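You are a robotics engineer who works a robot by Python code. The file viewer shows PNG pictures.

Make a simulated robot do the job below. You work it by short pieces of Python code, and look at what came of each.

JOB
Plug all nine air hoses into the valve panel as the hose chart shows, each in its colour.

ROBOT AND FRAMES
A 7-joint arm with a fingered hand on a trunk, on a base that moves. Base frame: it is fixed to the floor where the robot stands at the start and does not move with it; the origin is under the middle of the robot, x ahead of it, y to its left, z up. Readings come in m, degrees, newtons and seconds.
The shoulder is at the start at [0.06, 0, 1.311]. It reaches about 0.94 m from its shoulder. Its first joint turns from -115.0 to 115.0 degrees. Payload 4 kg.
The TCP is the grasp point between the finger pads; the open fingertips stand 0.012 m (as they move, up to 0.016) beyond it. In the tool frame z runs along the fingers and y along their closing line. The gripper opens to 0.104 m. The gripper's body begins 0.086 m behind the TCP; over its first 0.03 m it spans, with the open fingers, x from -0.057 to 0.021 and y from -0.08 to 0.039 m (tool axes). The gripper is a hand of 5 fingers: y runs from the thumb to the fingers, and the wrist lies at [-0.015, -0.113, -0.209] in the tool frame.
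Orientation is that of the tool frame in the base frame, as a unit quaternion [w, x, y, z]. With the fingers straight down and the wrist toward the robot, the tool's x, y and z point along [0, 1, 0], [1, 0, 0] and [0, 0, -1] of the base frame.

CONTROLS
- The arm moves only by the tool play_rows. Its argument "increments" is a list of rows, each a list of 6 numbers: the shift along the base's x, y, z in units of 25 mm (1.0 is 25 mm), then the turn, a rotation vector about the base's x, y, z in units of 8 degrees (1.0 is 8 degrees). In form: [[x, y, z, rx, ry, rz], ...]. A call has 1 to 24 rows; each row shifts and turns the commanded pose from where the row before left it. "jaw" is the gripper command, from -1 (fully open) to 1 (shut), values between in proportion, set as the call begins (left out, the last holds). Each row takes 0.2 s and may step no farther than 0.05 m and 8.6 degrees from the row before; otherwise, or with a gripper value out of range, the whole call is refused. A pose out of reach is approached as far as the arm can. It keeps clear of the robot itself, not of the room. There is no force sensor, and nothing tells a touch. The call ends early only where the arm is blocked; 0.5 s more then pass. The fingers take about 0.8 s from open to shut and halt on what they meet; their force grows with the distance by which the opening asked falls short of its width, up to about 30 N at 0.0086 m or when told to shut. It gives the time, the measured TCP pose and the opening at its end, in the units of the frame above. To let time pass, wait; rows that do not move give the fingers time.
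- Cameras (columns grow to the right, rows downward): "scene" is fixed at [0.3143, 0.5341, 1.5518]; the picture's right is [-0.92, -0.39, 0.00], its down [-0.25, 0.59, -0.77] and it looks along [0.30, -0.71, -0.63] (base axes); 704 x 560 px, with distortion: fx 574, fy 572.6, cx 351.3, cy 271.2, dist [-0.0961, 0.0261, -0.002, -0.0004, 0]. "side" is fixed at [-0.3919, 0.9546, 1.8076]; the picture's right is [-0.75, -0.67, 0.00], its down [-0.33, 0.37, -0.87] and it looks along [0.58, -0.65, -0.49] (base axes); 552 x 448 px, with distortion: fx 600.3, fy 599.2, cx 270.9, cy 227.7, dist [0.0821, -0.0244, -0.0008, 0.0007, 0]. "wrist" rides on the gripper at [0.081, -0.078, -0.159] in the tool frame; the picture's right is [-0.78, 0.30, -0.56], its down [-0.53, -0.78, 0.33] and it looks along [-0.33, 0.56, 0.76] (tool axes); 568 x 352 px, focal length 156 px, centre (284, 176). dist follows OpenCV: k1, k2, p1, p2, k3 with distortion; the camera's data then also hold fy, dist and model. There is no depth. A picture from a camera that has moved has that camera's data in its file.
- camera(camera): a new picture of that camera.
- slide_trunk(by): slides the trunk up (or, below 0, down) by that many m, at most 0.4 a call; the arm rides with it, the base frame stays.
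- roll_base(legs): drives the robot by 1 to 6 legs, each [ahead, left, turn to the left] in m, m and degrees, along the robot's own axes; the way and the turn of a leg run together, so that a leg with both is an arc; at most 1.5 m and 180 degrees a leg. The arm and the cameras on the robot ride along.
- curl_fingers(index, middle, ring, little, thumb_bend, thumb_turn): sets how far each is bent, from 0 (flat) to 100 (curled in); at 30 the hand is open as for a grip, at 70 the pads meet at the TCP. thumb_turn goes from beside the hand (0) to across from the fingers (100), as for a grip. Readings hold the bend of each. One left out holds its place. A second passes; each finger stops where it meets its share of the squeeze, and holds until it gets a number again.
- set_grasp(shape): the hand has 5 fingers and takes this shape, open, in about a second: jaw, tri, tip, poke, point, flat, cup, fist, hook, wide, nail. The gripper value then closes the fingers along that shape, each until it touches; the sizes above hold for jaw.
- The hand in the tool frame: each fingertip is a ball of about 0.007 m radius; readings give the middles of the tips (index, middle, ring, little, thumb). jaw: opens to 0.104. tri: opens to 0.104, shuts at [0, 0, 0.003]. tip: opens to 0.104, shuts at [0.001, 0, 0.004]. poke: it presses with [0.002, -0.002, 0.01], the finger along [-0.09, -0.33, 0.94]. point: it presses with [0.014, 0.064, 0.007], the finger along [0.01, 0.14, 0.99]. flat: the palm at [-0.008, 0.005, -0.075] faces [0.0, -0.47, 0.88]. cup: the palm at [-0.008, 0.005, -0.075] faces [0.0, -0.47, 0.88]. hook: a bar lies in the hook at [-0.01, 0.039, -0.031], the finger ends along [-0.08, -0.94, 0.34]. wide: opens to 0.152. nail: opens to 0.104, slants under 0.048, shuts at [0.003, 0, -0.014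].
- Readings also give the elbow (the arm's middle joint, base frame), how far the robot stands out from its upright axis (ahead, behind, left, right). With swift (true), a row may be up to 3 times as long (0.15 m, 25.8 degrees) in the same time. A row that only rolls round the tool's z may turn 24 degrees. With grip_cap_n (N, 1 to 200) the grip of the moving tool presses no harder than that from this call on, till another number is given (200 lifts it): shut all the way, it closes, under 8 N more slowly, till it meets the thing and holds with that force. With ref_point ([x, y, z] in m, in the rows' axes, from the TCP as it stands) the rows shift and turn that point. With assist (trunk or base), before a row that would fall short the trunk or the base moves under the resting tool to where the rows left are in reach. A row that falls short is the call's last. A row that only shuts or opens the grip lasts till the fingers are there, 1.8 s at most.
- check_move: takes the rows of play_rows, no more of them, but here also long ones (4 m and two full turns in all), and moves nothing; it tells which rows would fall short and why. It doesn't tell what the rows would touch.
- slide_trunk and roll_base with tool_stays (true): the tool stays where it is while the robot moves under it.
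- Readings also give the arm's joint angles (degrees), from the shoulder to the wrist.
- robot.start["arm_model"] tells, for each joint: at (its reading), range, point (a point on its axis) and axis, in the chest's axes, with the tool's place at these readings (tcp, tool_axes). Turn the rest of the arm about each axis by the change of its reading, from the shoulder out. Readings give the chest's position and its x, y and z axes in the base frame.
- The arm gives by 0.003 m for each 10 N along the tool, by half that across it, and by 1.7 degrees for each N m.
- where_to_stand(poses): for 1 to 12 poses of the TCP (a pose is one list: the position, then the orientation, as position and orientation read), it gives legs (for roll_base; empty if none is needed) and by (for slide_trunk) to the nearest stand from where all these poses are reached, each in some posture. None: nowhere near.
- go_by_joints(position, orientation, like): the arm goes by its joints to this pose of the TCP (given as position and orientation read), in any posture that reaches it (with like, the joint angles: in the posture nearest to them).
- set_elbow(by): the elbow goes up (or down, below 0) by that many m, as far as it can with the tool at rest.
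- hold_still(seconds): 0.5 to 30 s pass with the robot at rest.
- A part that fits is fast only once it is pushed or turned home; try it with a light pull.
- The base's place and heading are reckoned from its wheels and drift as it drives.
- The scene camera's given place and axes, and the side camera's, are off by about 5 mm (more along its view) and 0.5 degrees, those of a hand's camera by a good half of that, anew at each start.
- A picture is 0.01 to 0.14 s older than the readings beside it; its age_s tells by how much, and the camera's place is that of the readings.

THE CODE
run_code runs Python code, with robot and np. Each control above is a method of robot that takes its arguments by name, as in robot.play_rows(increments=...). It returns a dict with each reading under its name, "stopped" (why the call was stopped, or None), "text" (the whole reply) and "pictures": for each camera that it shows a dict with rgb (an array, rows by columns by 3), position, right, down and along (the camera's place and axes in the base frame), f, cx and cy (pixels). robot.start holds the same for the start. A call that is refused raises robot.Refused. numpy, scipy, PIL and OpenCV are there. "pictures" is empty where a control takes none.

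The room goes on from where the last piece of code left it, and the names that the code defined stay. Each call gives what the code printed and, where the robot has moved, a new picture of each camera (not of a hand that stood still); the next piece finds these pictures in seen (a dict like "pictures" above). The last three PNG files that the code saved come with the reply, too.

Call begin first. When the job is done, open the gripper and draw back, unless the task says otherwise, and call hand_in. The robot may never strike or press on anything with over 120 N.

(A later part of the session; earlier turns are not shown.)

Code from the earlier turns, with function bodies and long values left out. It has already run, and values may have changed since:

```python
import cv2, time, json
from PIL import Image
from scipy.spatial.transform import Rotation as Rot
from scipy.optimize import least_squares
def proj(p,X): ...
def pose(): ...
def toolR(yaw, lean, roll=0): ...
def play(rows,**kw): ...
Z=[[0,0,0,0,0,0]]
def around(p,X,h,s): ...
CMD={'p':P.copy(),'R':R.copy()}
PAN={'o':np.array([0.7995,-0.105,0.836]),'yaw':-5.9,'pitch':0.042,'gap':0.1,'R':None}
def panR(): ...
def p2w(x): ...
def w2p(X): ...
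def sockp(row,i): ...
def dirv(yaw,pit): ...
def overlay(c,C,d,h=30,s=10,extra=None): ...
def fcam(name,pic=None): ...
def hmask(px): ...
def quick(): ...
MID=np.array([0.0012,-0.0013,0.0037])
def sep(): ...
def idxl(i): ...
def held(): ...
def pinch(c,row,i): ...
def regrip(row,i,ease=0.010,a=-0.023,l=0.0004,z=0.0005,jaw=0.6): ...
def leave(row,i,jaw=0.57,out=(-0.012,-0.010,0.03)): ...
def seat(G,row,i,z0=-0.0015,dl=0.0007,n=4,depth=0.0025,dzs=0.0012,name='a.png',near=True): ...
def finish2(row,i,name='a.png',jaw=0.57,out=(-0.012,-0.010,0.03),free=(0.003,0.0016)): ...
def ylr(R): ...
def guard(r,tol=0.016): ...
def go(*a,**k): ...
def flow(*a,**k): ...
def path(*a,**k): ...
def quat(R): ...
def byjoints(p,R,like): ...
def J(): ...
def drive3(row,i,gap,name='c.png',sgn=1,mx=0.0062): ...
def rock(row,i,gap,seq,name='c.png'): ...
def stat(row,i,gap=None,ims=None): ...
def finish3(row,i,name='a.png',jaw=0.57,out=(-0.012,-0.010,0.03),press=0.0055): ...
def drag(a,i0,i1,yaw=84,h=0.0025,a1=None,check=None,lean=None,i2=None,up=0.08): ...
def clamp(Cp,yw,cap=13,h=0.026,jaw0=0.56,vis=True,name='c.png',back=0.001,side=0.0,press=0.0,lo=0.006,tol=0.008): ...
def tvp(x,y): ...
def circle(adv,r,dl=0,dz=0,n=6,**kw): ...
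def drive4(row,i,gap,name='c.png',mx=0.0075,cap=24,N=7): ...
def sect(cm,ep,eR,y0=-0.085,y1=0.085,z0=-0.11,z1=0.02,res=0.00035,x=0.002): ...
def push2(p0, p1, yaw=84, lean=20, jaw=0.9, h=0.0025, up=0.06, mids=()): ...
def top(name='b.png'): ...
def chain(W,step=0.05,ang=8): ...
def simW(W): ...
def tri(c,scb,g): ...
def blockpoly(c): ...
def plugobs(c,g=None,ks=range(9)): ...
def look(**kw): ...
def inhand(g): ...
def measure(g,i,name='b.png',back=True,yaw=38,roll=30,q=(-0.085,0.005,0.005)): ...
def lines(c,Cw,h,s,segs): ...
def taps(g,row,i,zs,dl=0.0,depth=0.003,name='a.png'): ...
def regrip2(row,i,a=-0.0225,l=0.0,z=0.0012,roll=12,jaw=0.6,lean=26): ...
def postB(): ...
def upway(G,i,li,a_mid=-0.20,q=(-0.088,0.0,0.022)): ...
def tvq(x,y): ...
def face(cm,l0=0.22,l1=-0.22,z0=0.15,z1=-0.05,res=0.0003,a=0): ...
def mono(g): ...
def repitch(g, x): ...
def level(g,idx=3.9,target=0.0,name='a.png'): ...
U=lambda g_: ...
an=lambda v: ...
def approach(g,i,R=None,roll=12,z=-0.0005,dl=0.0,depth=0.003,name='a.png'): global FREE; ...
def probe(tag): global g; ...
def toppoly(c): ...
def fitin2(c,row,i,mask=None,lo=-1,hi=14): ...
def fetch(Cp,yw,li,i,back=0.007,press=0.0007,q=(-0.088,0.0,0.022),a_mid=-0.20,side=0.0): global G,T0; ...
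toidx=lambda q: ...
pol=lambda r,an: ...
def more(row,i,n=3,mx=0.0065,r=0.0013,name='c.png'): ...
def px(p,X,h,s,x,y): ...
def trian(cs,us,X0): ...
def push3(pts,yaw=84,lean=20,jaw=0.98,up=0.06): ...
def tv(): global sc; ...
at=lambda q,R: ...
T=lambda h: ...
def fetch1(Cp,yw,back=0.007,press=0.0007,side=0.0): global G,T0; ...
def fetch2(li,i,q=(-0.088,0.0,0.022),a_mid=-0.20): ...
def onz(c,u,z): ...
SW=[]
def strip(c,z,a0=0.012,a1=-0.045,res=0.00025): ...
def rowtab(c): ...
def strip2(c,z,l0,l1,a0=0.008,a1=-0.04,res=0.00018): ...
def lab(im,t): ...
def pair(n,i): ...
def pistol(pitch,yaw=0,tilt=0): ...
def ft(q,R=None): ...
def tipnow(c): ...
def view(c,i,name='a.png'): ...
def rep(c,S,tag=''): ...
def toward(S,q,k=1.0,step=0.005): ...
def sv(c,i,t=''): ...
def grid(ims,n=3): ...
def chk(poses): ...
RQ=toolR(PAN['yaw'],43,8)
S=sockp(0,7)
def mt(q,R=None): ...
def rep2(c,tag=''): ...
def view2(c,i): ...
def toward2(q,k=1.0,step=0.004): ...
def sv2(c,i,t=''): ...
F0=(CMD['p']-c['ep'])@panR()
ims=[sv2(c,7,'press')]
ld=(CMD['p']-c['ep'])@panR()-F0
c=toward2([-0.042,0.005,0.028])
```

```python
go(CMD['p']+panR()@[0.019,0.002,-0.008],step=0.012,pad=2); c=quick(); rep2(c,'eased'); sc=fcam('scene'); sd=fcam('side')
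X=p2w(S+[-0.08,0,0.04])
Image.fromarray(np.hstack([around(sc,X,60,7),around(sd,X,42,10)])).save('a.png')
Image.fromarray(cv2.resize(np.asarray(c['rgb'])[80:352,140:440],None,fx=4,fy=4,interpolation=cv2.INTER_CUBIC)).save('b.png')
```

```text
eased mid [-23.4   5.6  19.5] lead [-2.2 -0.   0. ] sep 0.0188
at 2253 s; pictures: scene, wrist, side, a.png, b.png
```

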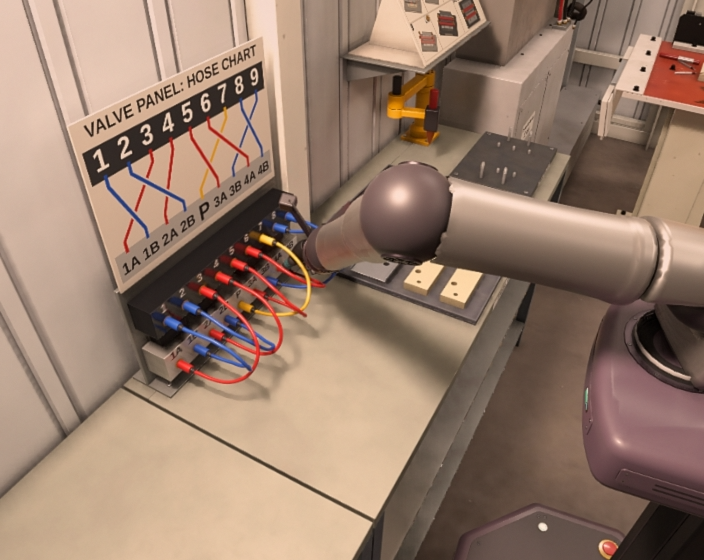

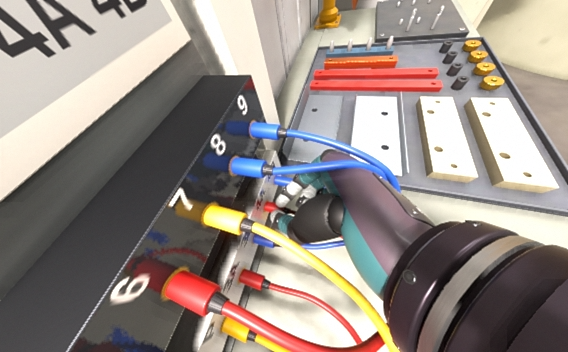

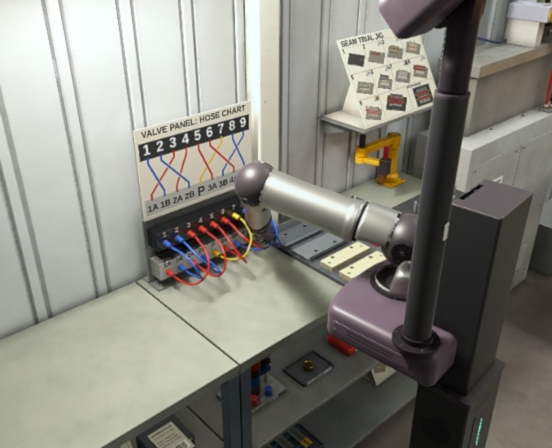

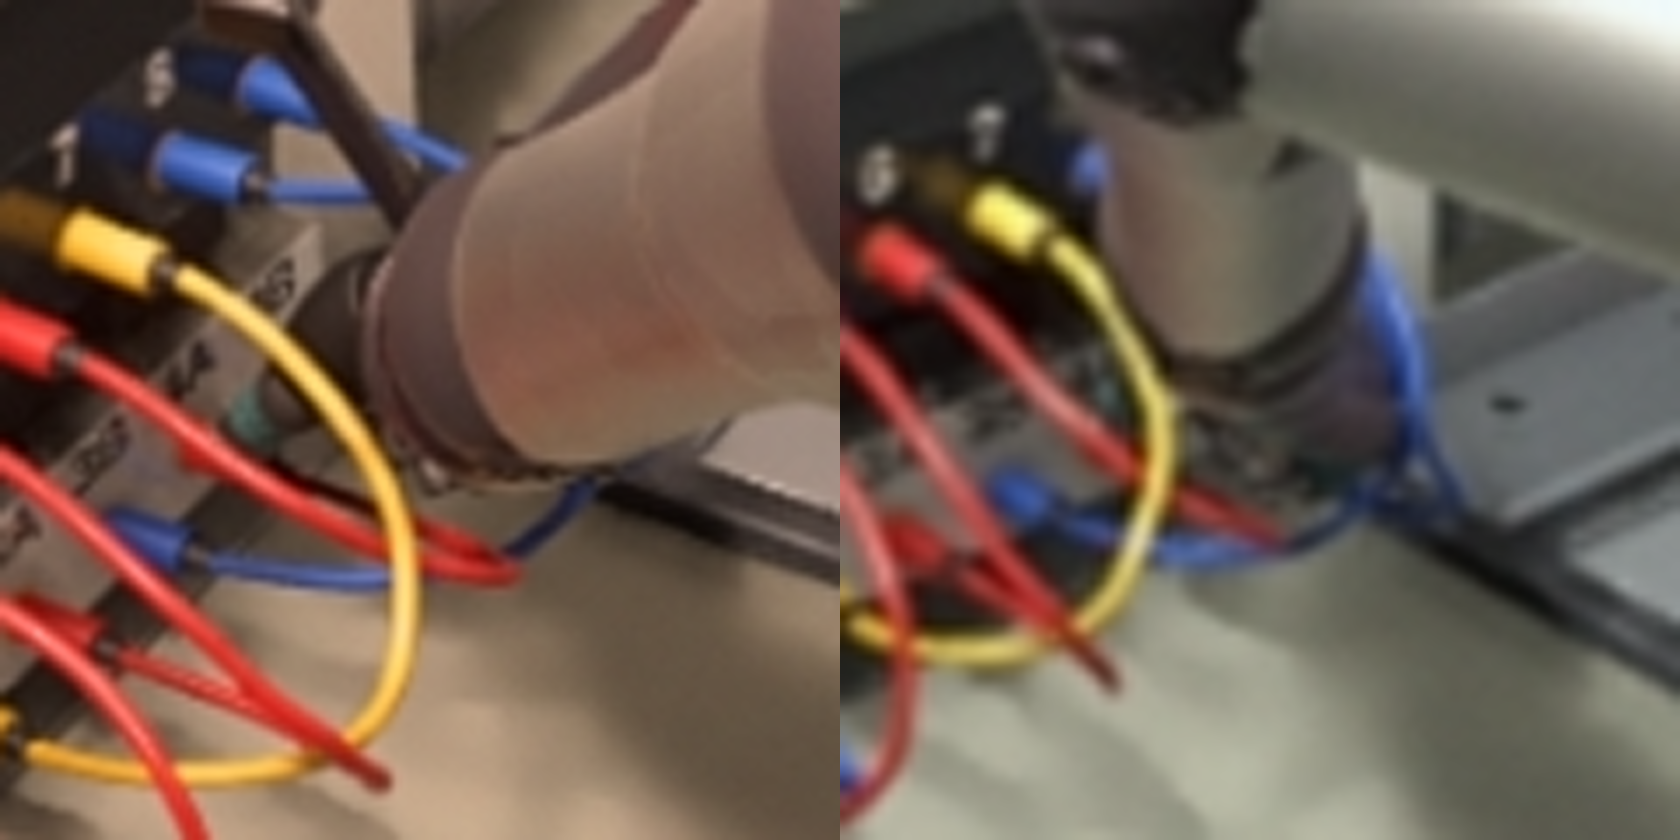

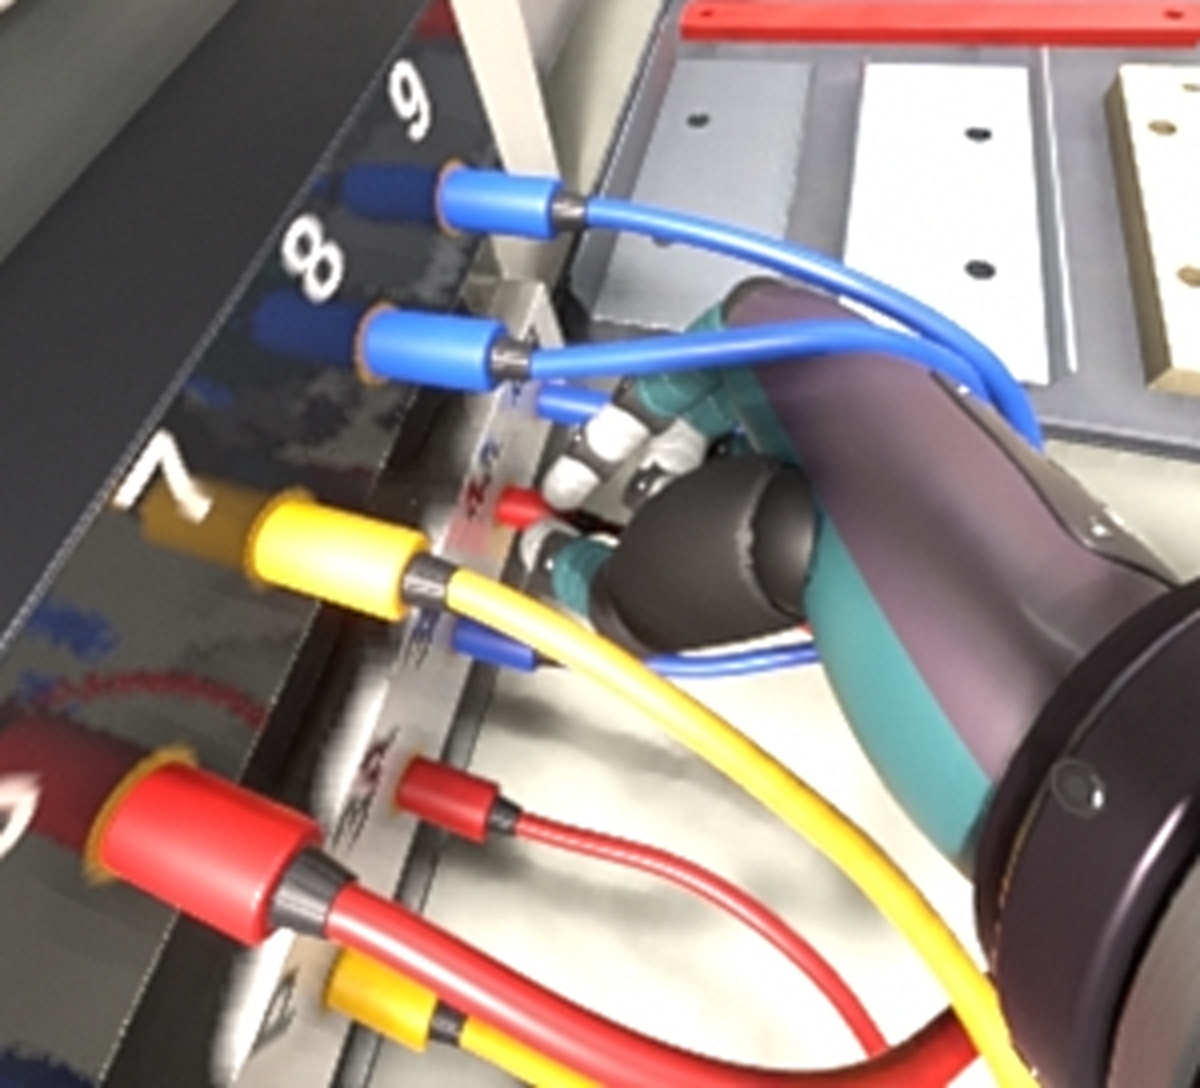

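```python
def creep(q,R=None,step=0.004,lim=0.0045,verbose=True):
    # move the commanded pinch point toward q (rel. to S), stop and ease back on drag
    R0=CMD['R']; R=R0 if R is None else R; m0=CMD['p']+R0@MID; m1=p2w(S+np.array(q)); rv=Rot.from_matrix(R@R0.T).as_rotvec()
    n=max(1,int(np.ceil(max(np.linalg.norm(m1-m0)/step,np.degrees(np.linalg.norm(rv))/2.5)))); prev=(CMD['p'].copy(),R0); out=[]
    for k in range(1,n+1):
        Rk=Rot.from_rotvec(rv*k/n).as_matrix()@R0; go(m0+(m1-m0)*k/n-Rk@MID,Rk,pad=1); ld=(CMD['p']-pose()[0])@panR(); out.append(np.round(ld*1000,1).tolist())
        if np.linalg.norm(ld)>lim:
            go(prev[0],prev[1],pad=1); print('DRAG at step',k,'of',n,out); return False
        prev=(CMD['p'].copy(),Rk)
    if verbose: print(out)
    return True
def big(c):
    sc=fcam('scene'); sd=fcam('side'); X=p2w(S+[-0.08,0,0.04])
    Image.fromarray(np.hstack([cv2.resize(np.asarray(c['rgb'])[72:352,160:440],None,fx=3,fy=3,interpolation=cv2.INTER_CUBIC),around(sd,X,42,10)])).save('a.png')
ok=creep([-0.021,0.026,0.021]); c=quick(); rep2(c); big(c)
```

```text
[[-2.1, 1.3, 0.6], [-1.7, 1.2, -0.0], [-1.7, -0.1, -0.9], [-0.1, -0.8, -0.5], [-0.9, -1.0, -1.4], [-1.1, -0.4, 0.2]]
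 mid [-19.2  26.7  21.4] lead [-1.8 -0.7 -0.4] sep 0.0195
at 2258 s; pictures: scene, wrist, side, a.png
```

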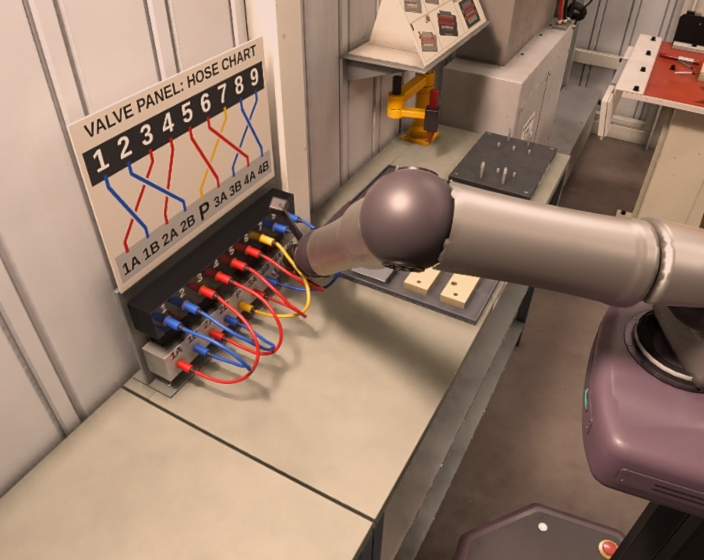

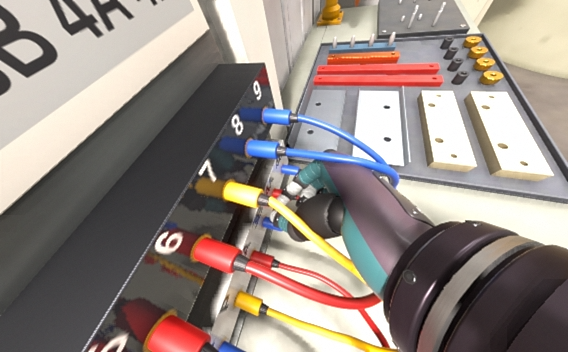

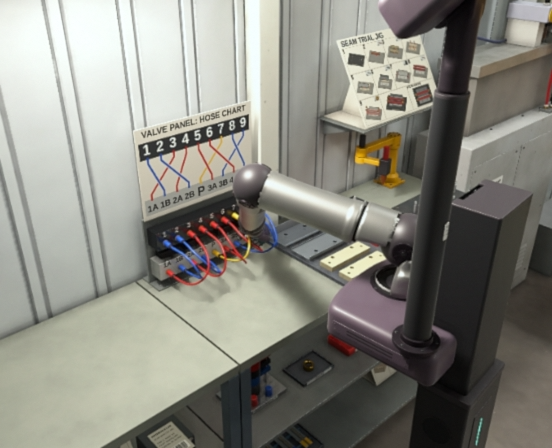

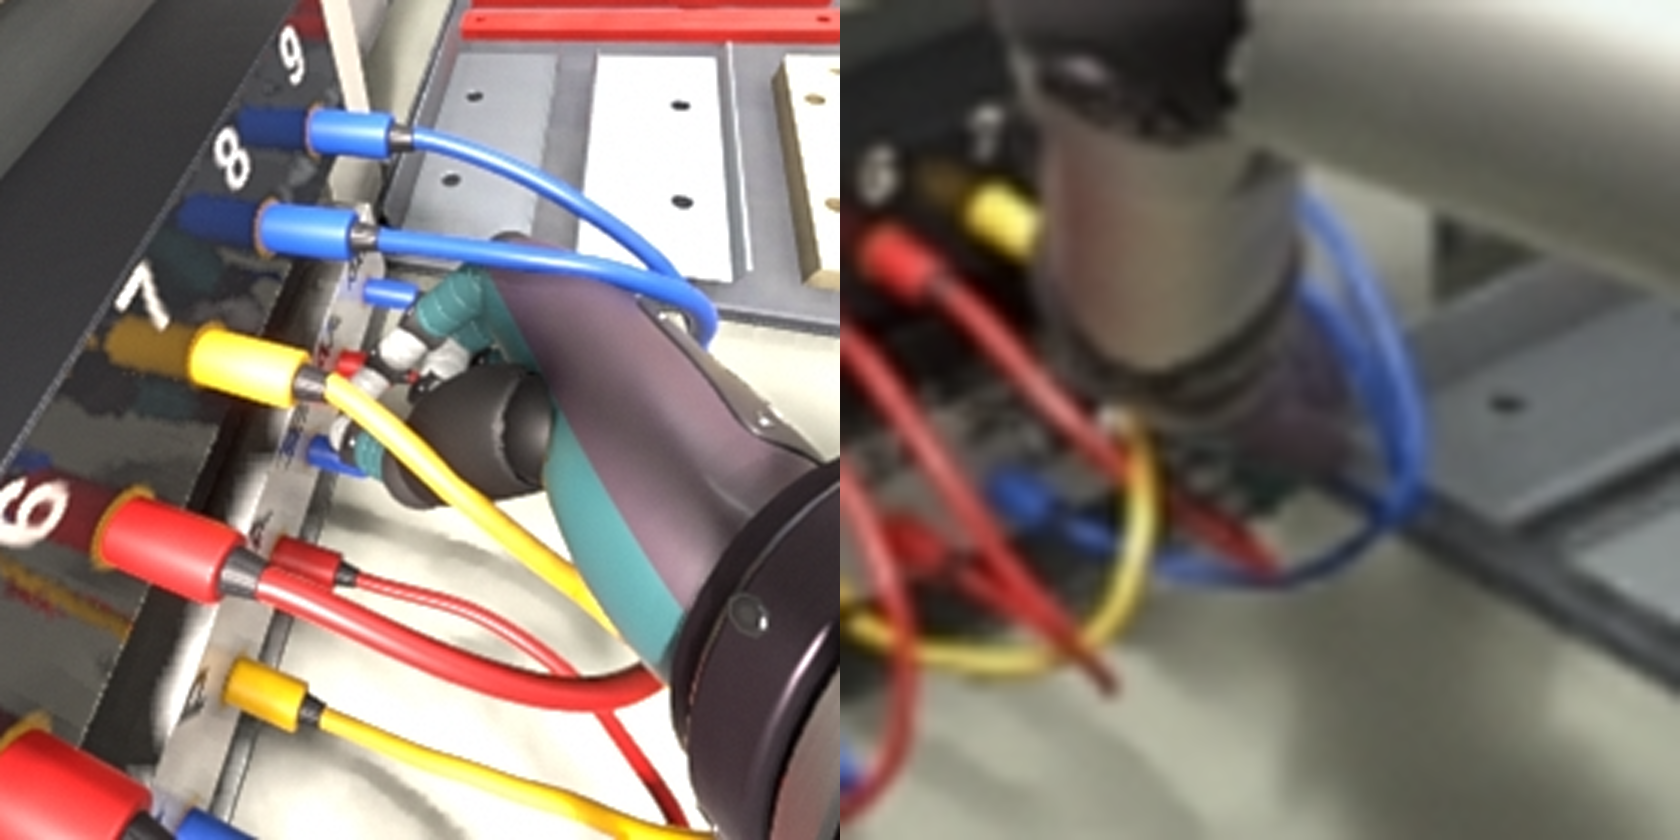

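```python
ok=creep([-0.024,0.036,0.021]) and creep([-0.046,0.036,0.036]); c=quick(); rep2(c); big(c)
```

```text
[[-2.0, -1.0, -0.5], [-0.4, 0.4, 0.1], [-1.7, 1.3, -0.9]]
[[-1.3, 0.8, -0.6], [-2.6, 0.1, -1.7], [-3.1, 0.2, -1.4], [-3.2, -0.9, -0.5], [-3.1, -0.7, 0.0], [-2.2, 0.0, -0.6], [-2.7, -0.8, -0.2]]
 mid [-42.8  36.5  36.1] lead [-3.3 -0.5 -0.1] sep 0.0198
at 2265 s; pictures: scene, wrist, side, a.png
```

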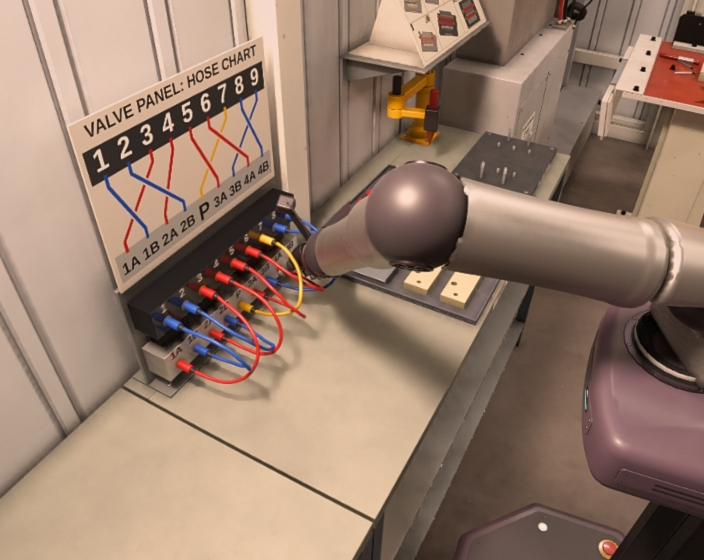

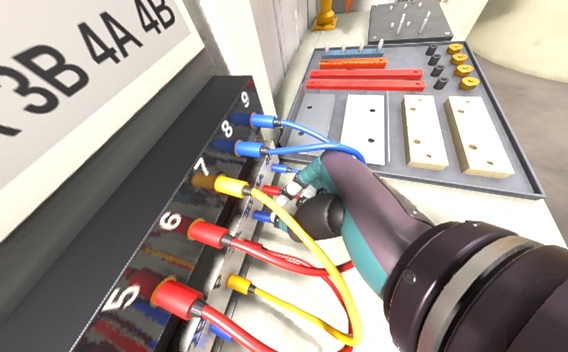

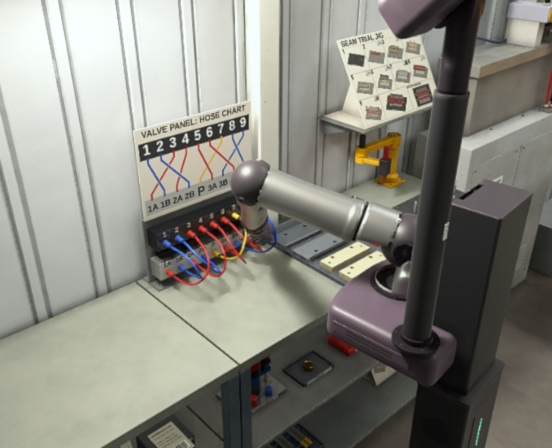

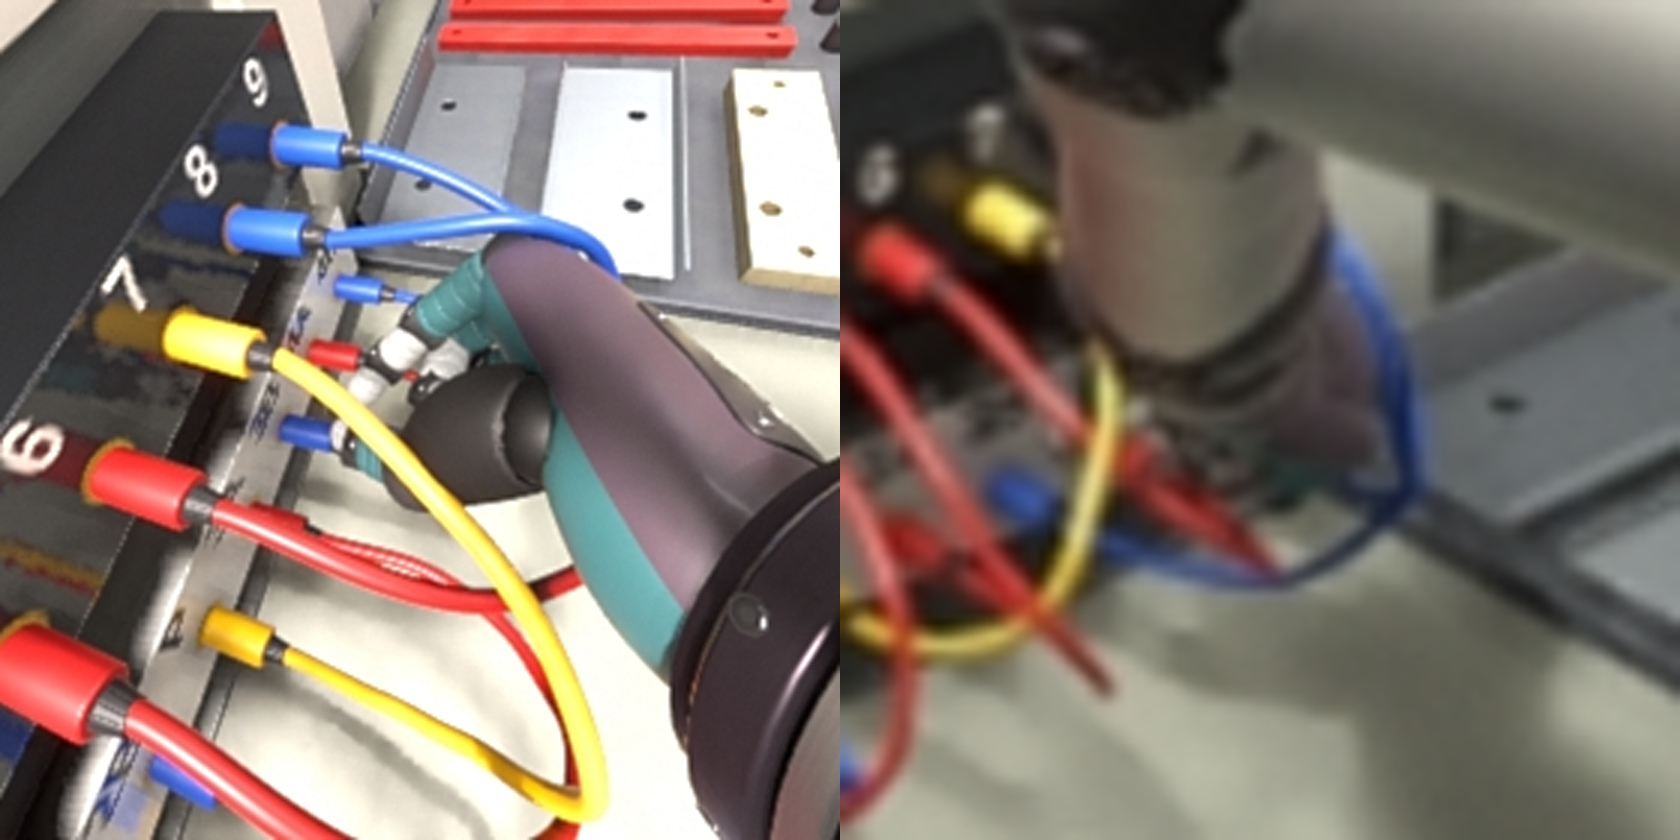

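```python
ok=creep([-0.068,0.033,0.056],lim=0.005); c=quick(); rep2(c); big(c)
```

```text
[[-3.0, -0.0, 0.9], [-2.2, -2.2, 0.9], [-2.7, -0.8, -0.0], [-2.1, -0.4, -1.1], [-2.2, 0.4, -0.8], [-1.7, 0.7, -1.5], [-0.0, 1.3, -2.0], [-0.7, 0.2, -0.0]]
 mid [-66.3  32.6  56.8] lead [-1.7  0.4 -0.8] sep 0.0199
at 2272 s; pictures: scene, wrist, side, a.png
```

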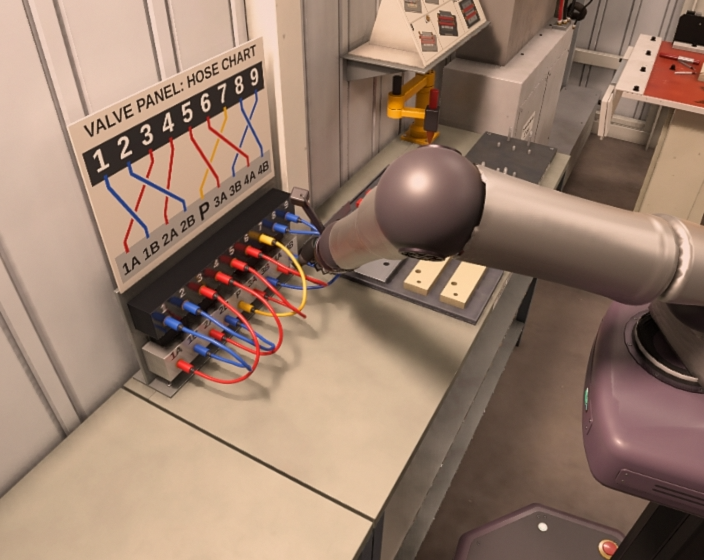

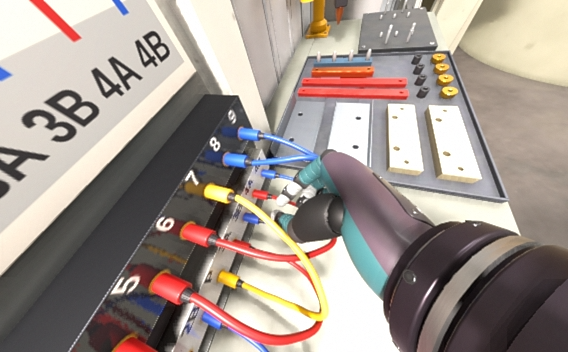

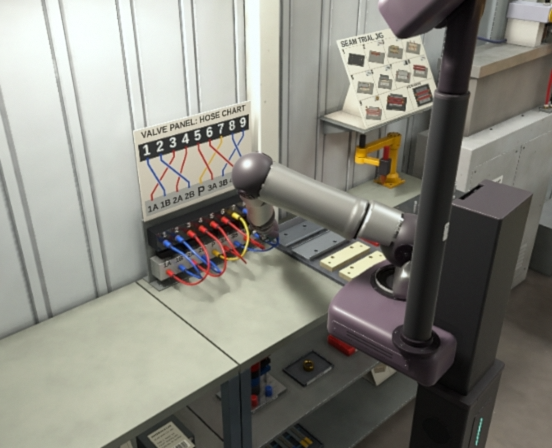

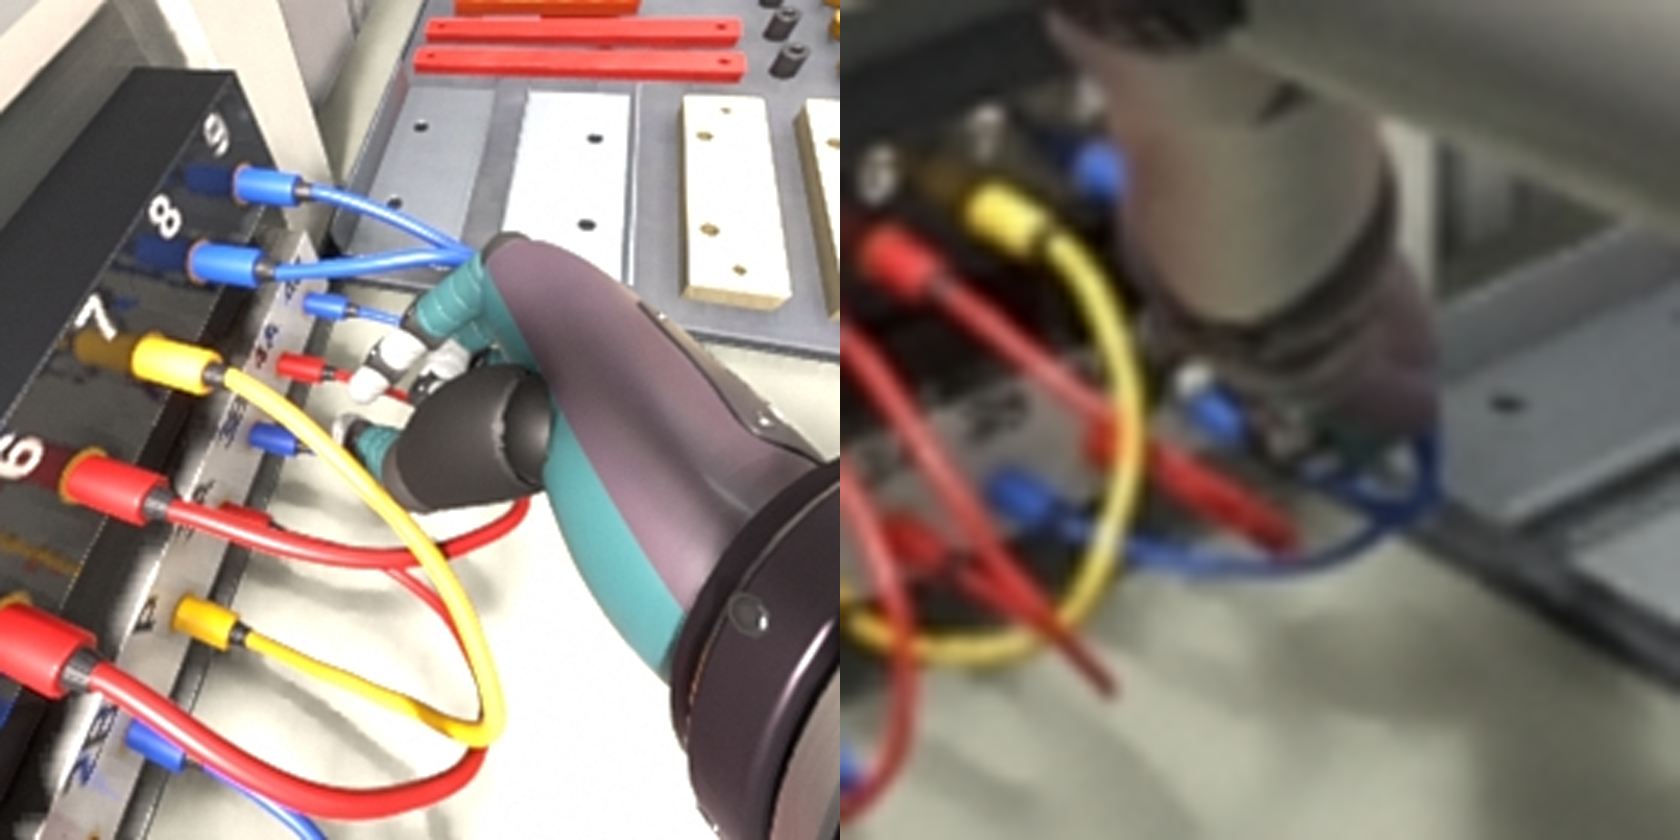

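```python
ok=creep([-0.10,0.028,0.095],step=0.007,lim=0.005) and creep([-0.125,0.028,0.14],step=0.012,lim=0.005); assert ok
R=toolR(PAN['yaw'],26,12); SW2=[]
go(p2w([-0.08,idxl(7.5),0.16])-R@MID,R,step=0.02)
for ii in [9.5,9.0,8.5,8.0,7.5,7.0,6.5,6.0,5.5,5.0,4.5,4.0,3.5,3.0,2.5,2.0,1.5,1.0]:
    go(p2w([-0.034,idxl(ii),0.135])-R@MID,R,step=0.02,pad=1); SW2.append(quick())
print(J())
Image.fromarray(np.vstack([strip(c,0.0) for c in SW2[0:18:3]])).save('a.png')
Image.fromarray(np.vstack([strip(c,0.1) for c in SW2[0:18:3]])).save('b.png')
```

```text
[[-0.0, 1.4, -1.1], [-0.9, 0.4, -0.5], [-2.2, 1.6, 0.5], [-0.4, 0.1, 1.7], [-0.9, 1.0, 0.2], [-2.0, 0.7, 0.6], [-1.3, 1.9, -0.5], [-0.1, 1.7, -0.3]]
[[0.5, 1.6, 0.2], [-0.7, -0.1, 0.8], [1.5, 1.4, -1.0], [-1.7, 1.8, 0.3], [-1.1, 1.4, -2.2]]
[-28.  58. -26.  67. -14.  48. 132.]
at 2301 s; pictures: scene, wrist, side, a.png, b.png
```

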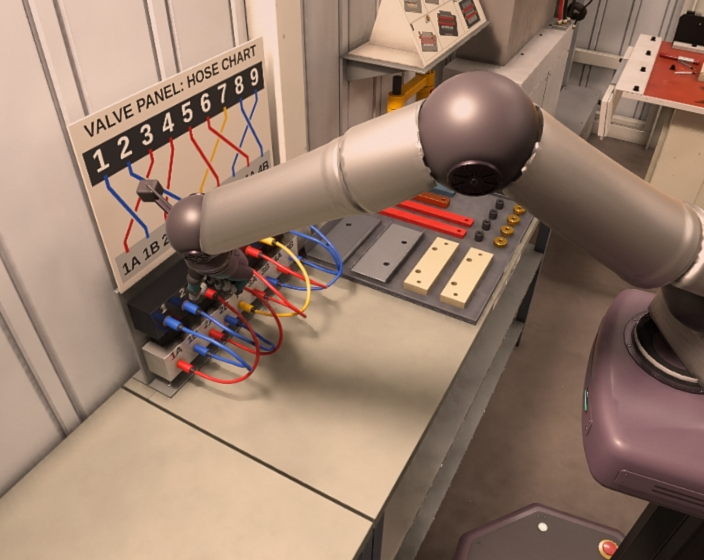

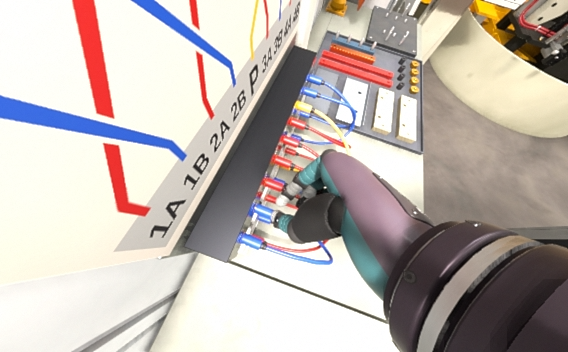

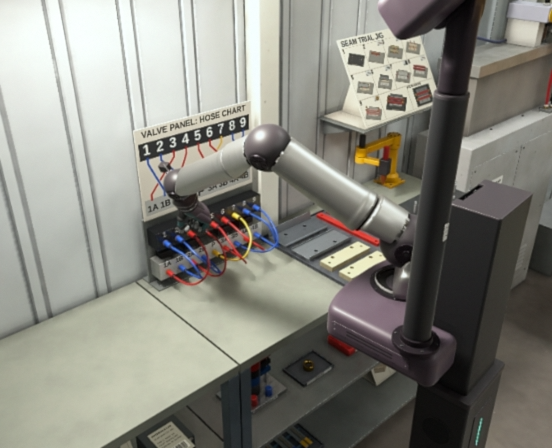

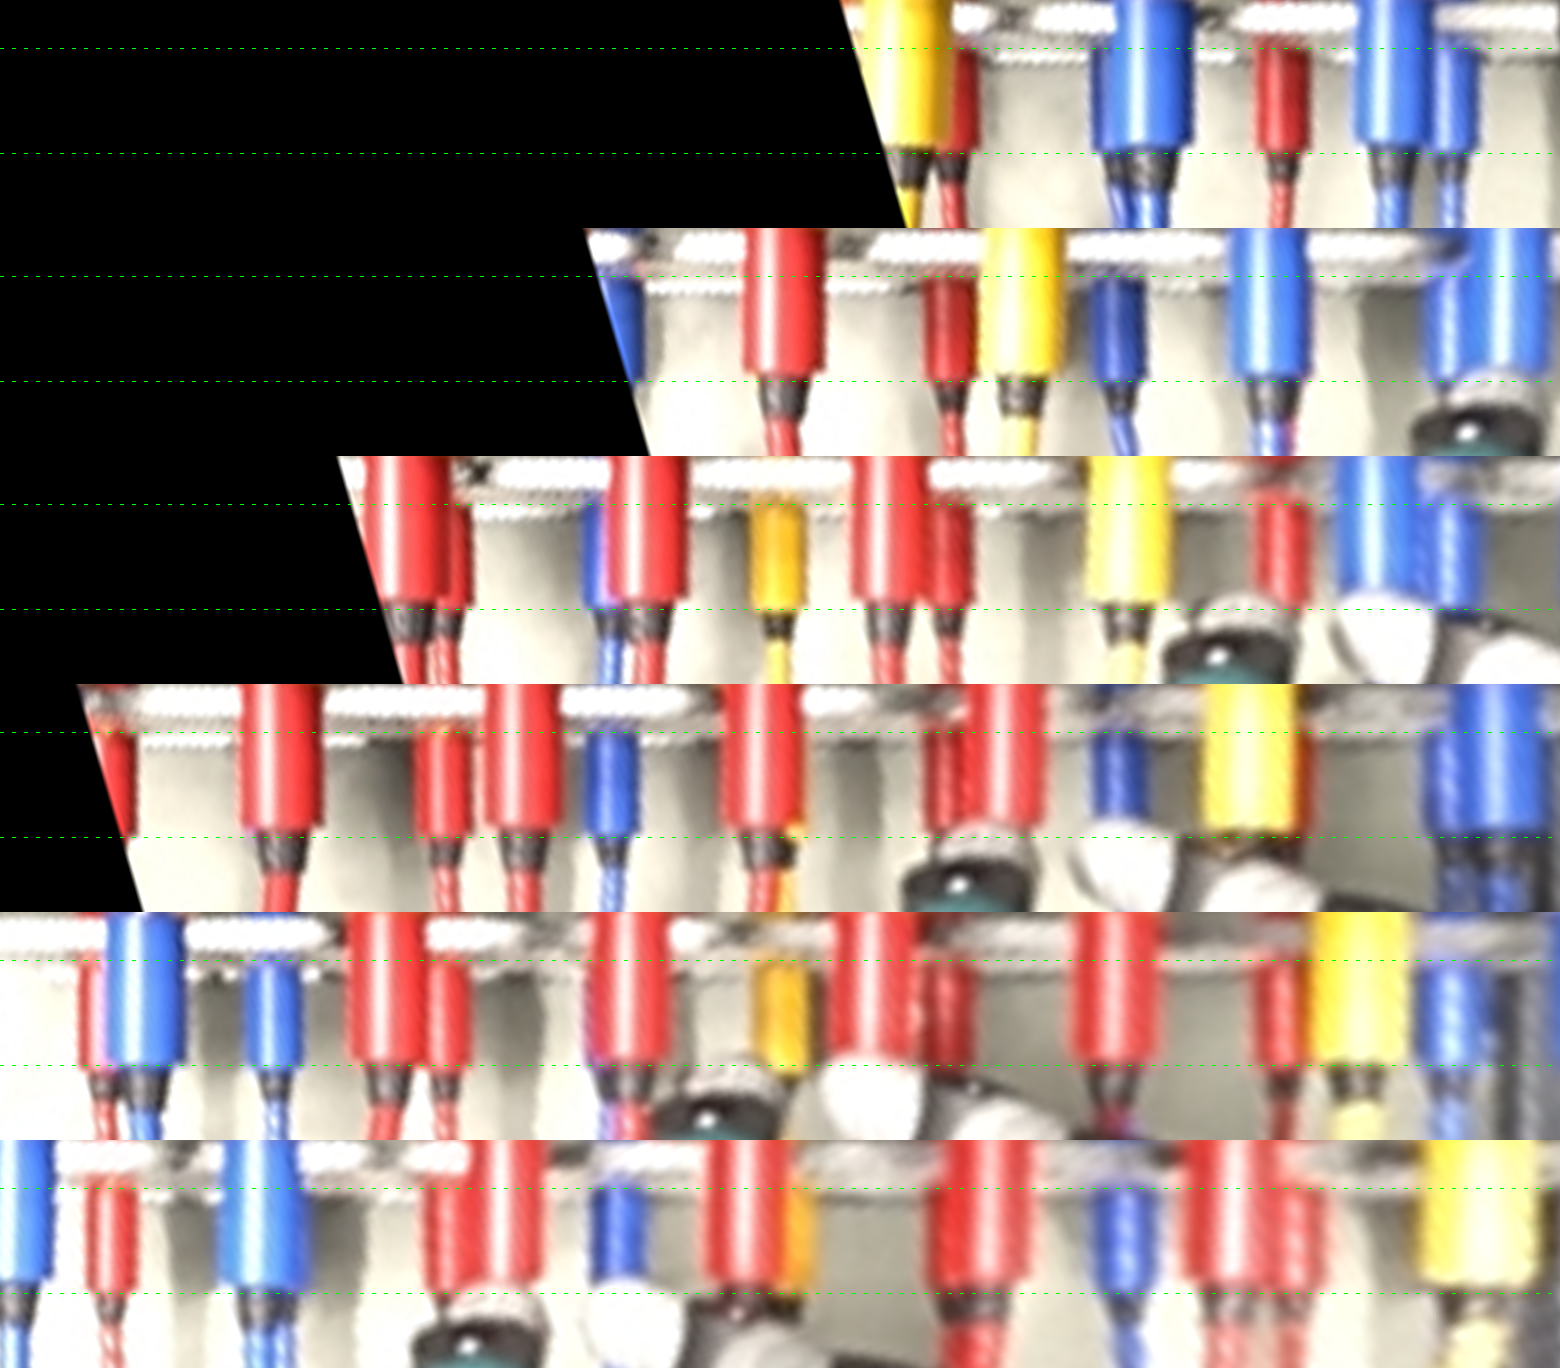

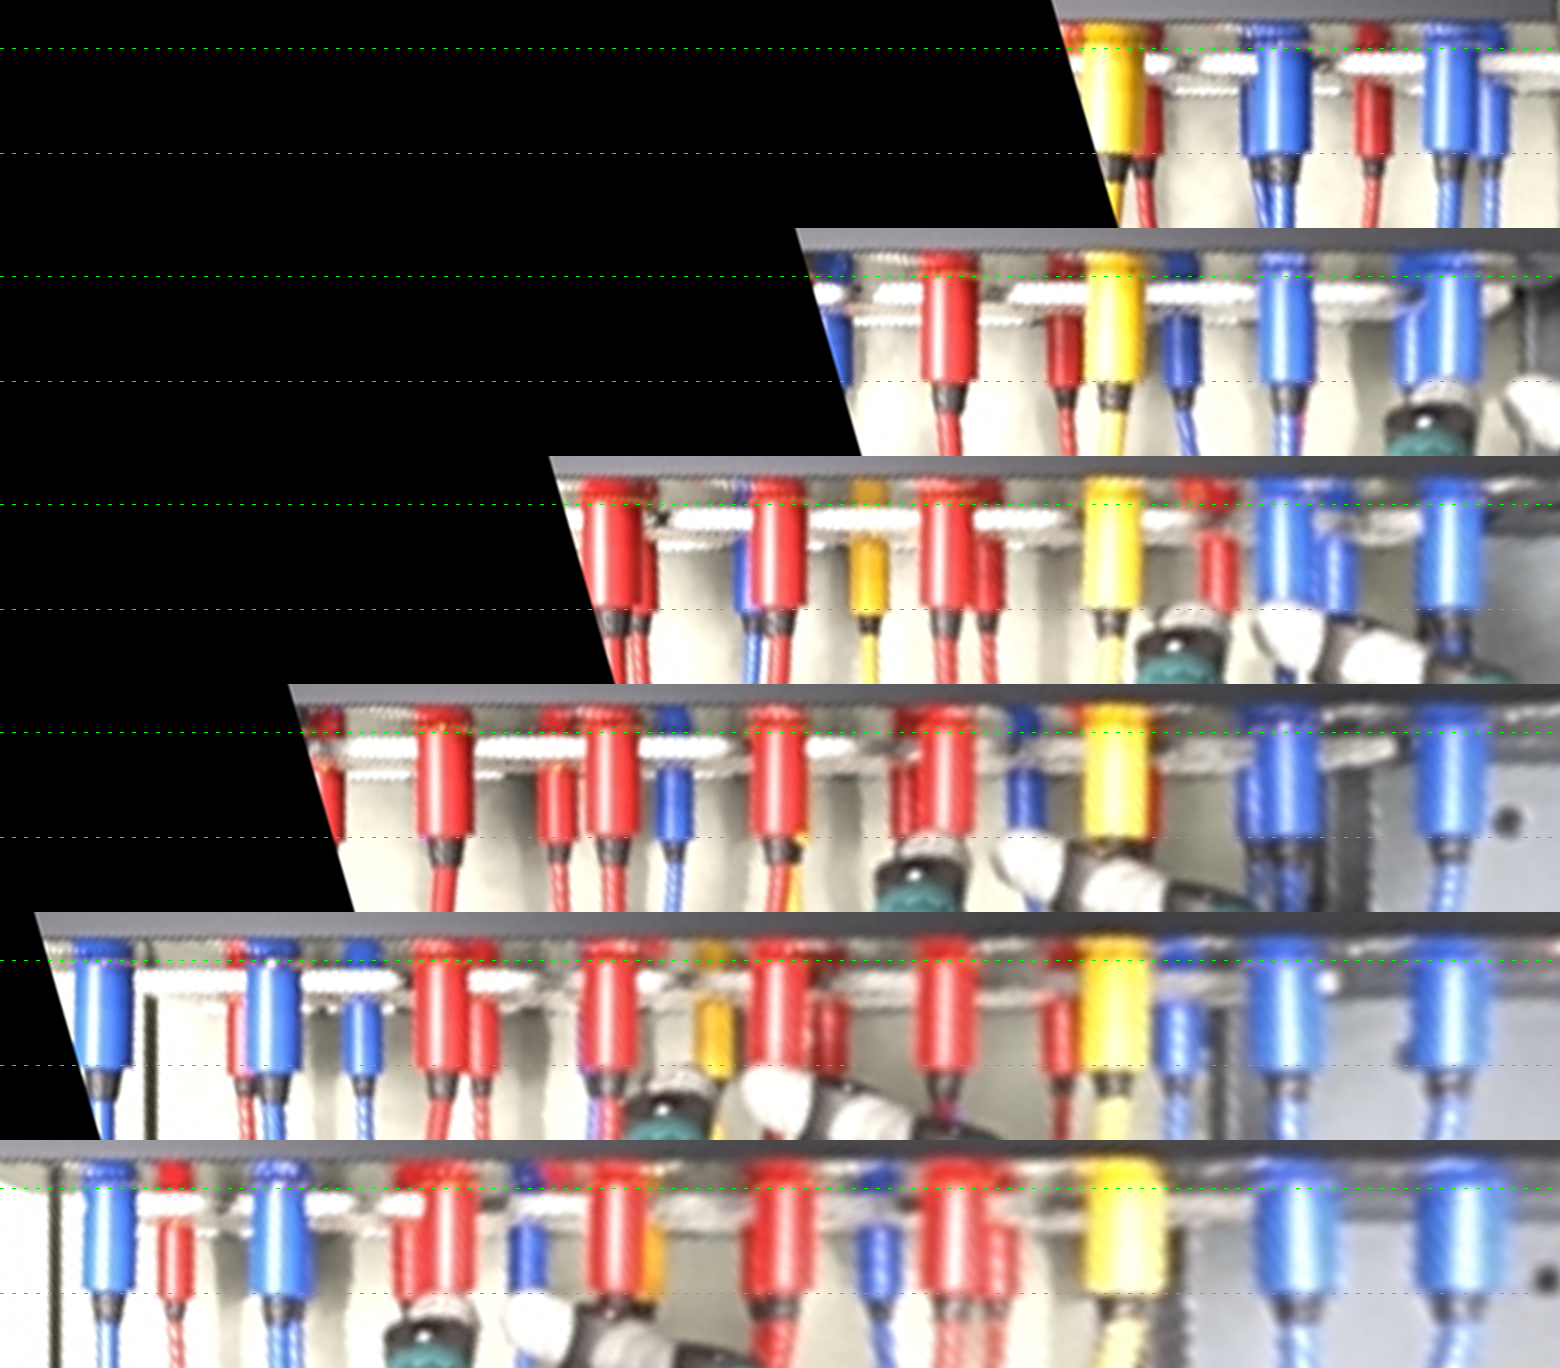

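```python
from scipy.ndimage import map_coordinates
def bootpos(c,row,i):
    A=np.arange(-0.018,-0.0405,-0.0002); Ls=np.linspace(-0.0016,0.0016,5); S0=sockp(row,i)
    P=np.array([S0+[a,l,0] for a in A for l in Ls])@panR().T+PAN['o']
    if ((P-c['position'])@c['along']).min()<0.05: return None
    U=proj(c,P)
    if U[:,0].min()<3 or U[:,0].max()>564 or U[:,1].min()<3 or U[:,1].max()>348: return None
    if not hmask(U).all(): return None
    if row==0:
        cp=w2p(c['position']); t=(0.1)/(cp[2]); lu=S0[1]+(cp[1]-S0[1])*t
        if np.min(np.abs(np.array([idxl(k) for k in range(9)])-lu))<0.0095: return None
    im=np.asarray(c['rgb']).astype(float); V=np.stack([map_coordinates(im[...,k],[U[:,1],U[:,0]],order=3) for k in range(3)],1).reshape(len(A),5,3).mean(1)
    ch=V.max(1)-V.min(1); hi=np.median(ch[:20]); lo=ch[40:70].min()
    if hi<60 or lo>0.5*hi: return None
    k=np.argmin(ch[35:75])+35; th=(hi+lo)/2; j=k
    while j>0 and ch[j]<th: j-=1
    e1=A[j]+(A[j+1]-A[j])*(ch[j]-th)/(ch[j]-ch[j+1])
    h2=ch[k:].max(); th2=(h2+lo)/2; j=k
    while j<len(A)-1 and ch[j]<th2: j+=1
    if h2<45: return None
    e2=A[j-1]+(A[j]-A[j-1])*(th2-ch[j-1])/(ch[j]-ch[j-1])
    return -e1*1000,-e2*1000
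def gaps(frames):
    O=[(f,r,i,*b) for f,c in enumerate(frames) for r in (0,1) for i in range(9) for b in [bootpos(c,r,i)] if b is not None]; O=np.array(O); F=len(frames)
    f,r,i=O[:,0].astype(int),O[:,1].astype(int),O[:,2].astype(int)
    for nm,y in (('front edge',O[:,3]-26.0),('centre',O[:,3:5].mean(1)-29.0)):
        res=lambda x:np.r_[(x[r*9+i]+x[18+f]+x[18+F+f]*(i-4)/4+x[18+2*F+f]*(r-0.5)-y)/0.3,x[18:18+F]/0.7,x[18+F:18+2*F]/0.3,x[18+2*F:]/0.2]
        s=least_squares(res,np.zeros(18+3*F),loss='soft_l1'); print(nm,'\n  lower',np.round(s.x[:9],2),'\n  upper',np.round(s.x[9:18],2),' rms',round(np.median(np.abs(s.fun[:len(y)]))*0.3,2))
    print('n',[int(((r==0)&(i==k)).sum()) for k in range(9)],[int(((r==1)&(i==k)).sum()) for k in range(9)])
gaps(SW2); print('before 4A was pressed:'); gaps(SW)
```

```text
front edge 
  lower [2.11 1.55 1.65 1.06 1.51 0.6  0.8  0.83 1.26] 
  upper [0.85 1.95 1.51 1.27 1.4  1.45 1.34 1.52 1.41]  rms 0.11
centre 
  lower [1.93 1.71 1.75 1.47 1.8  1.33 1.58 1.5  1.76] 
  upper [1.16 2.37 1.84 1.25 1.33 1.64 1.36 1.85 1.39]  rms 0.06
n [4, 4, 3, 3, 3, 6, 7, 6, 3] [4, 4, 6, 6, 7, 7, 5, 12, 6]
before 4A was pressed:
front edge 
  lower [2.2  2.05 1.28 0.76 1.56 0.38 0.78 2.68 1.25] 
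  upper [0.84 2.22 1.35 1.01 1.33 1.64 1.56 1.47 1.34]  rms 0.05
centre 
  lower [1.81 1.63 1.8  1.44 1.93 1.2  1.49 2.97 2.09] 
  upper [0.97 2.28 2.44 1.   1.14 1.51 1.3  1.51 1.17]  rms 0.1
n [1, 1, 2, 2, 2, 3, 4, 3, 2] [2, 2, 2, 3, 3, 3, 2, 2, 1]
at 2301 s; pictures: none, as the robot has not moved
```

```python
def svu(c,i,t='',z=0.1): return lab(strip2(c,z,idxl(i)+0.054,idxl(i)-0.054,a0=0.008,a1=-0.042,res=0.0002),t)
def repress(i,lean=35,roll=6):
    global S,RQ
    S=sockp(1,i); RQ=toolR(PAN['yaw'],lean,roll)
    go(mt([-0.036,0,0.038]),RQ,step=0.015,jaw=0.66,pad=1); c=toward2([-0.025,0,0.013],step=0.005); ims=[svu(c,i,'above')]
    c=toward2([-0.0205,0,0.0],step=0.003); c=toward2([-0.0205,0,0.0],k=0.6); ims.append(svu(c,i,'open')); F0=(CMD['p']-c['ep'])@panR()
    if np.linalg.norm(F0)>0.0045: grid(ims,3); raise RuntimeError('resistance')
    play(Z*3,jaw=1,grip_cap_n=24); c=quick(); rep2(c,'closed'); ims.append(svu(c,i,'closed'))
    for k in range(5):
        circle(0.002,0.0008,jaw=1,grip_cap_n=24); c=quick(); rep2(c,str(k))
        if ((CMD['p']-c['ep'])@panR()-F0)[0]>0.0038 or sep()<0.018 or w2p(c['ep']+c['eR']@MID)[0]>-0.014: break
    ims.append(svu(c,i,'pushed'))
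    ld=(CMD['p']-c['ep'])@panR()-F0; go(CMD['p']+panR()@[-max(ld[0]-0.002,0),0,0],step=0.002); play(Z*3,jaw=0.66); c=quick(); rep2(c,'open'); ims.append(svu(c,i,'let go'))
    ok=creep([-0.022,0,0.016],step=0.006,lim=0.0055) and creep([-0.036,0,0.038],step=0.01,lim=0.0055); ims.append(svu(quick(),i,'up')); grid(ims,3); assert ok
repress(1); print(J())
```

```text
mid [-26.9  -0.8  13.1] lead [-0.6  2.8 -0.9] sep 0.0318
 mid [-21.    0.5  -0.1] lead [-0.2  2.3 -0.8] sep 0.0318
 mid [-20.5   0.5  -0.4] lead [-0.3  2.  -0.4] sep 0.0318
closed mid [-20.4   0.   -0.2] lead [-0.5  2.5 -0.6] sep 0.0226
0 mid [-19.2  -0.3   0.5] lead [ 0.3  2.8 -1.3] sep 0.0212
1 mid [-18.6   1.4   1.6] lead [ 1.7  1.  -2.4] sep 0.0212
2 mid [-17.2  -0.2   1.1] lead [ 2.3  2.7 -1.9] sep 0.0212
3 mid [-17.5  -0.2   0.8] lead [ 4.6  2.6 -1.7] sep 0.0212
open mid [-15.3   1.3   0.6] lead [-0.5  1.2 -1.4] sep 0.0331
[[0.3, 0.6, -1.7], [-0.5, 1.1, -0.6], [-0.4, 1.7, -1.3], [0.5, 1.7, -0.4]]
[[-1.3, 1.8, -0.5], [-2.2, 2.6, -0.9], [-2.8, 2.0, -1.1]]
[-37.  61. -35.  72. -19.  42. 144.]
at 2322 s; pictures: scene, wrist, side, a.png
```

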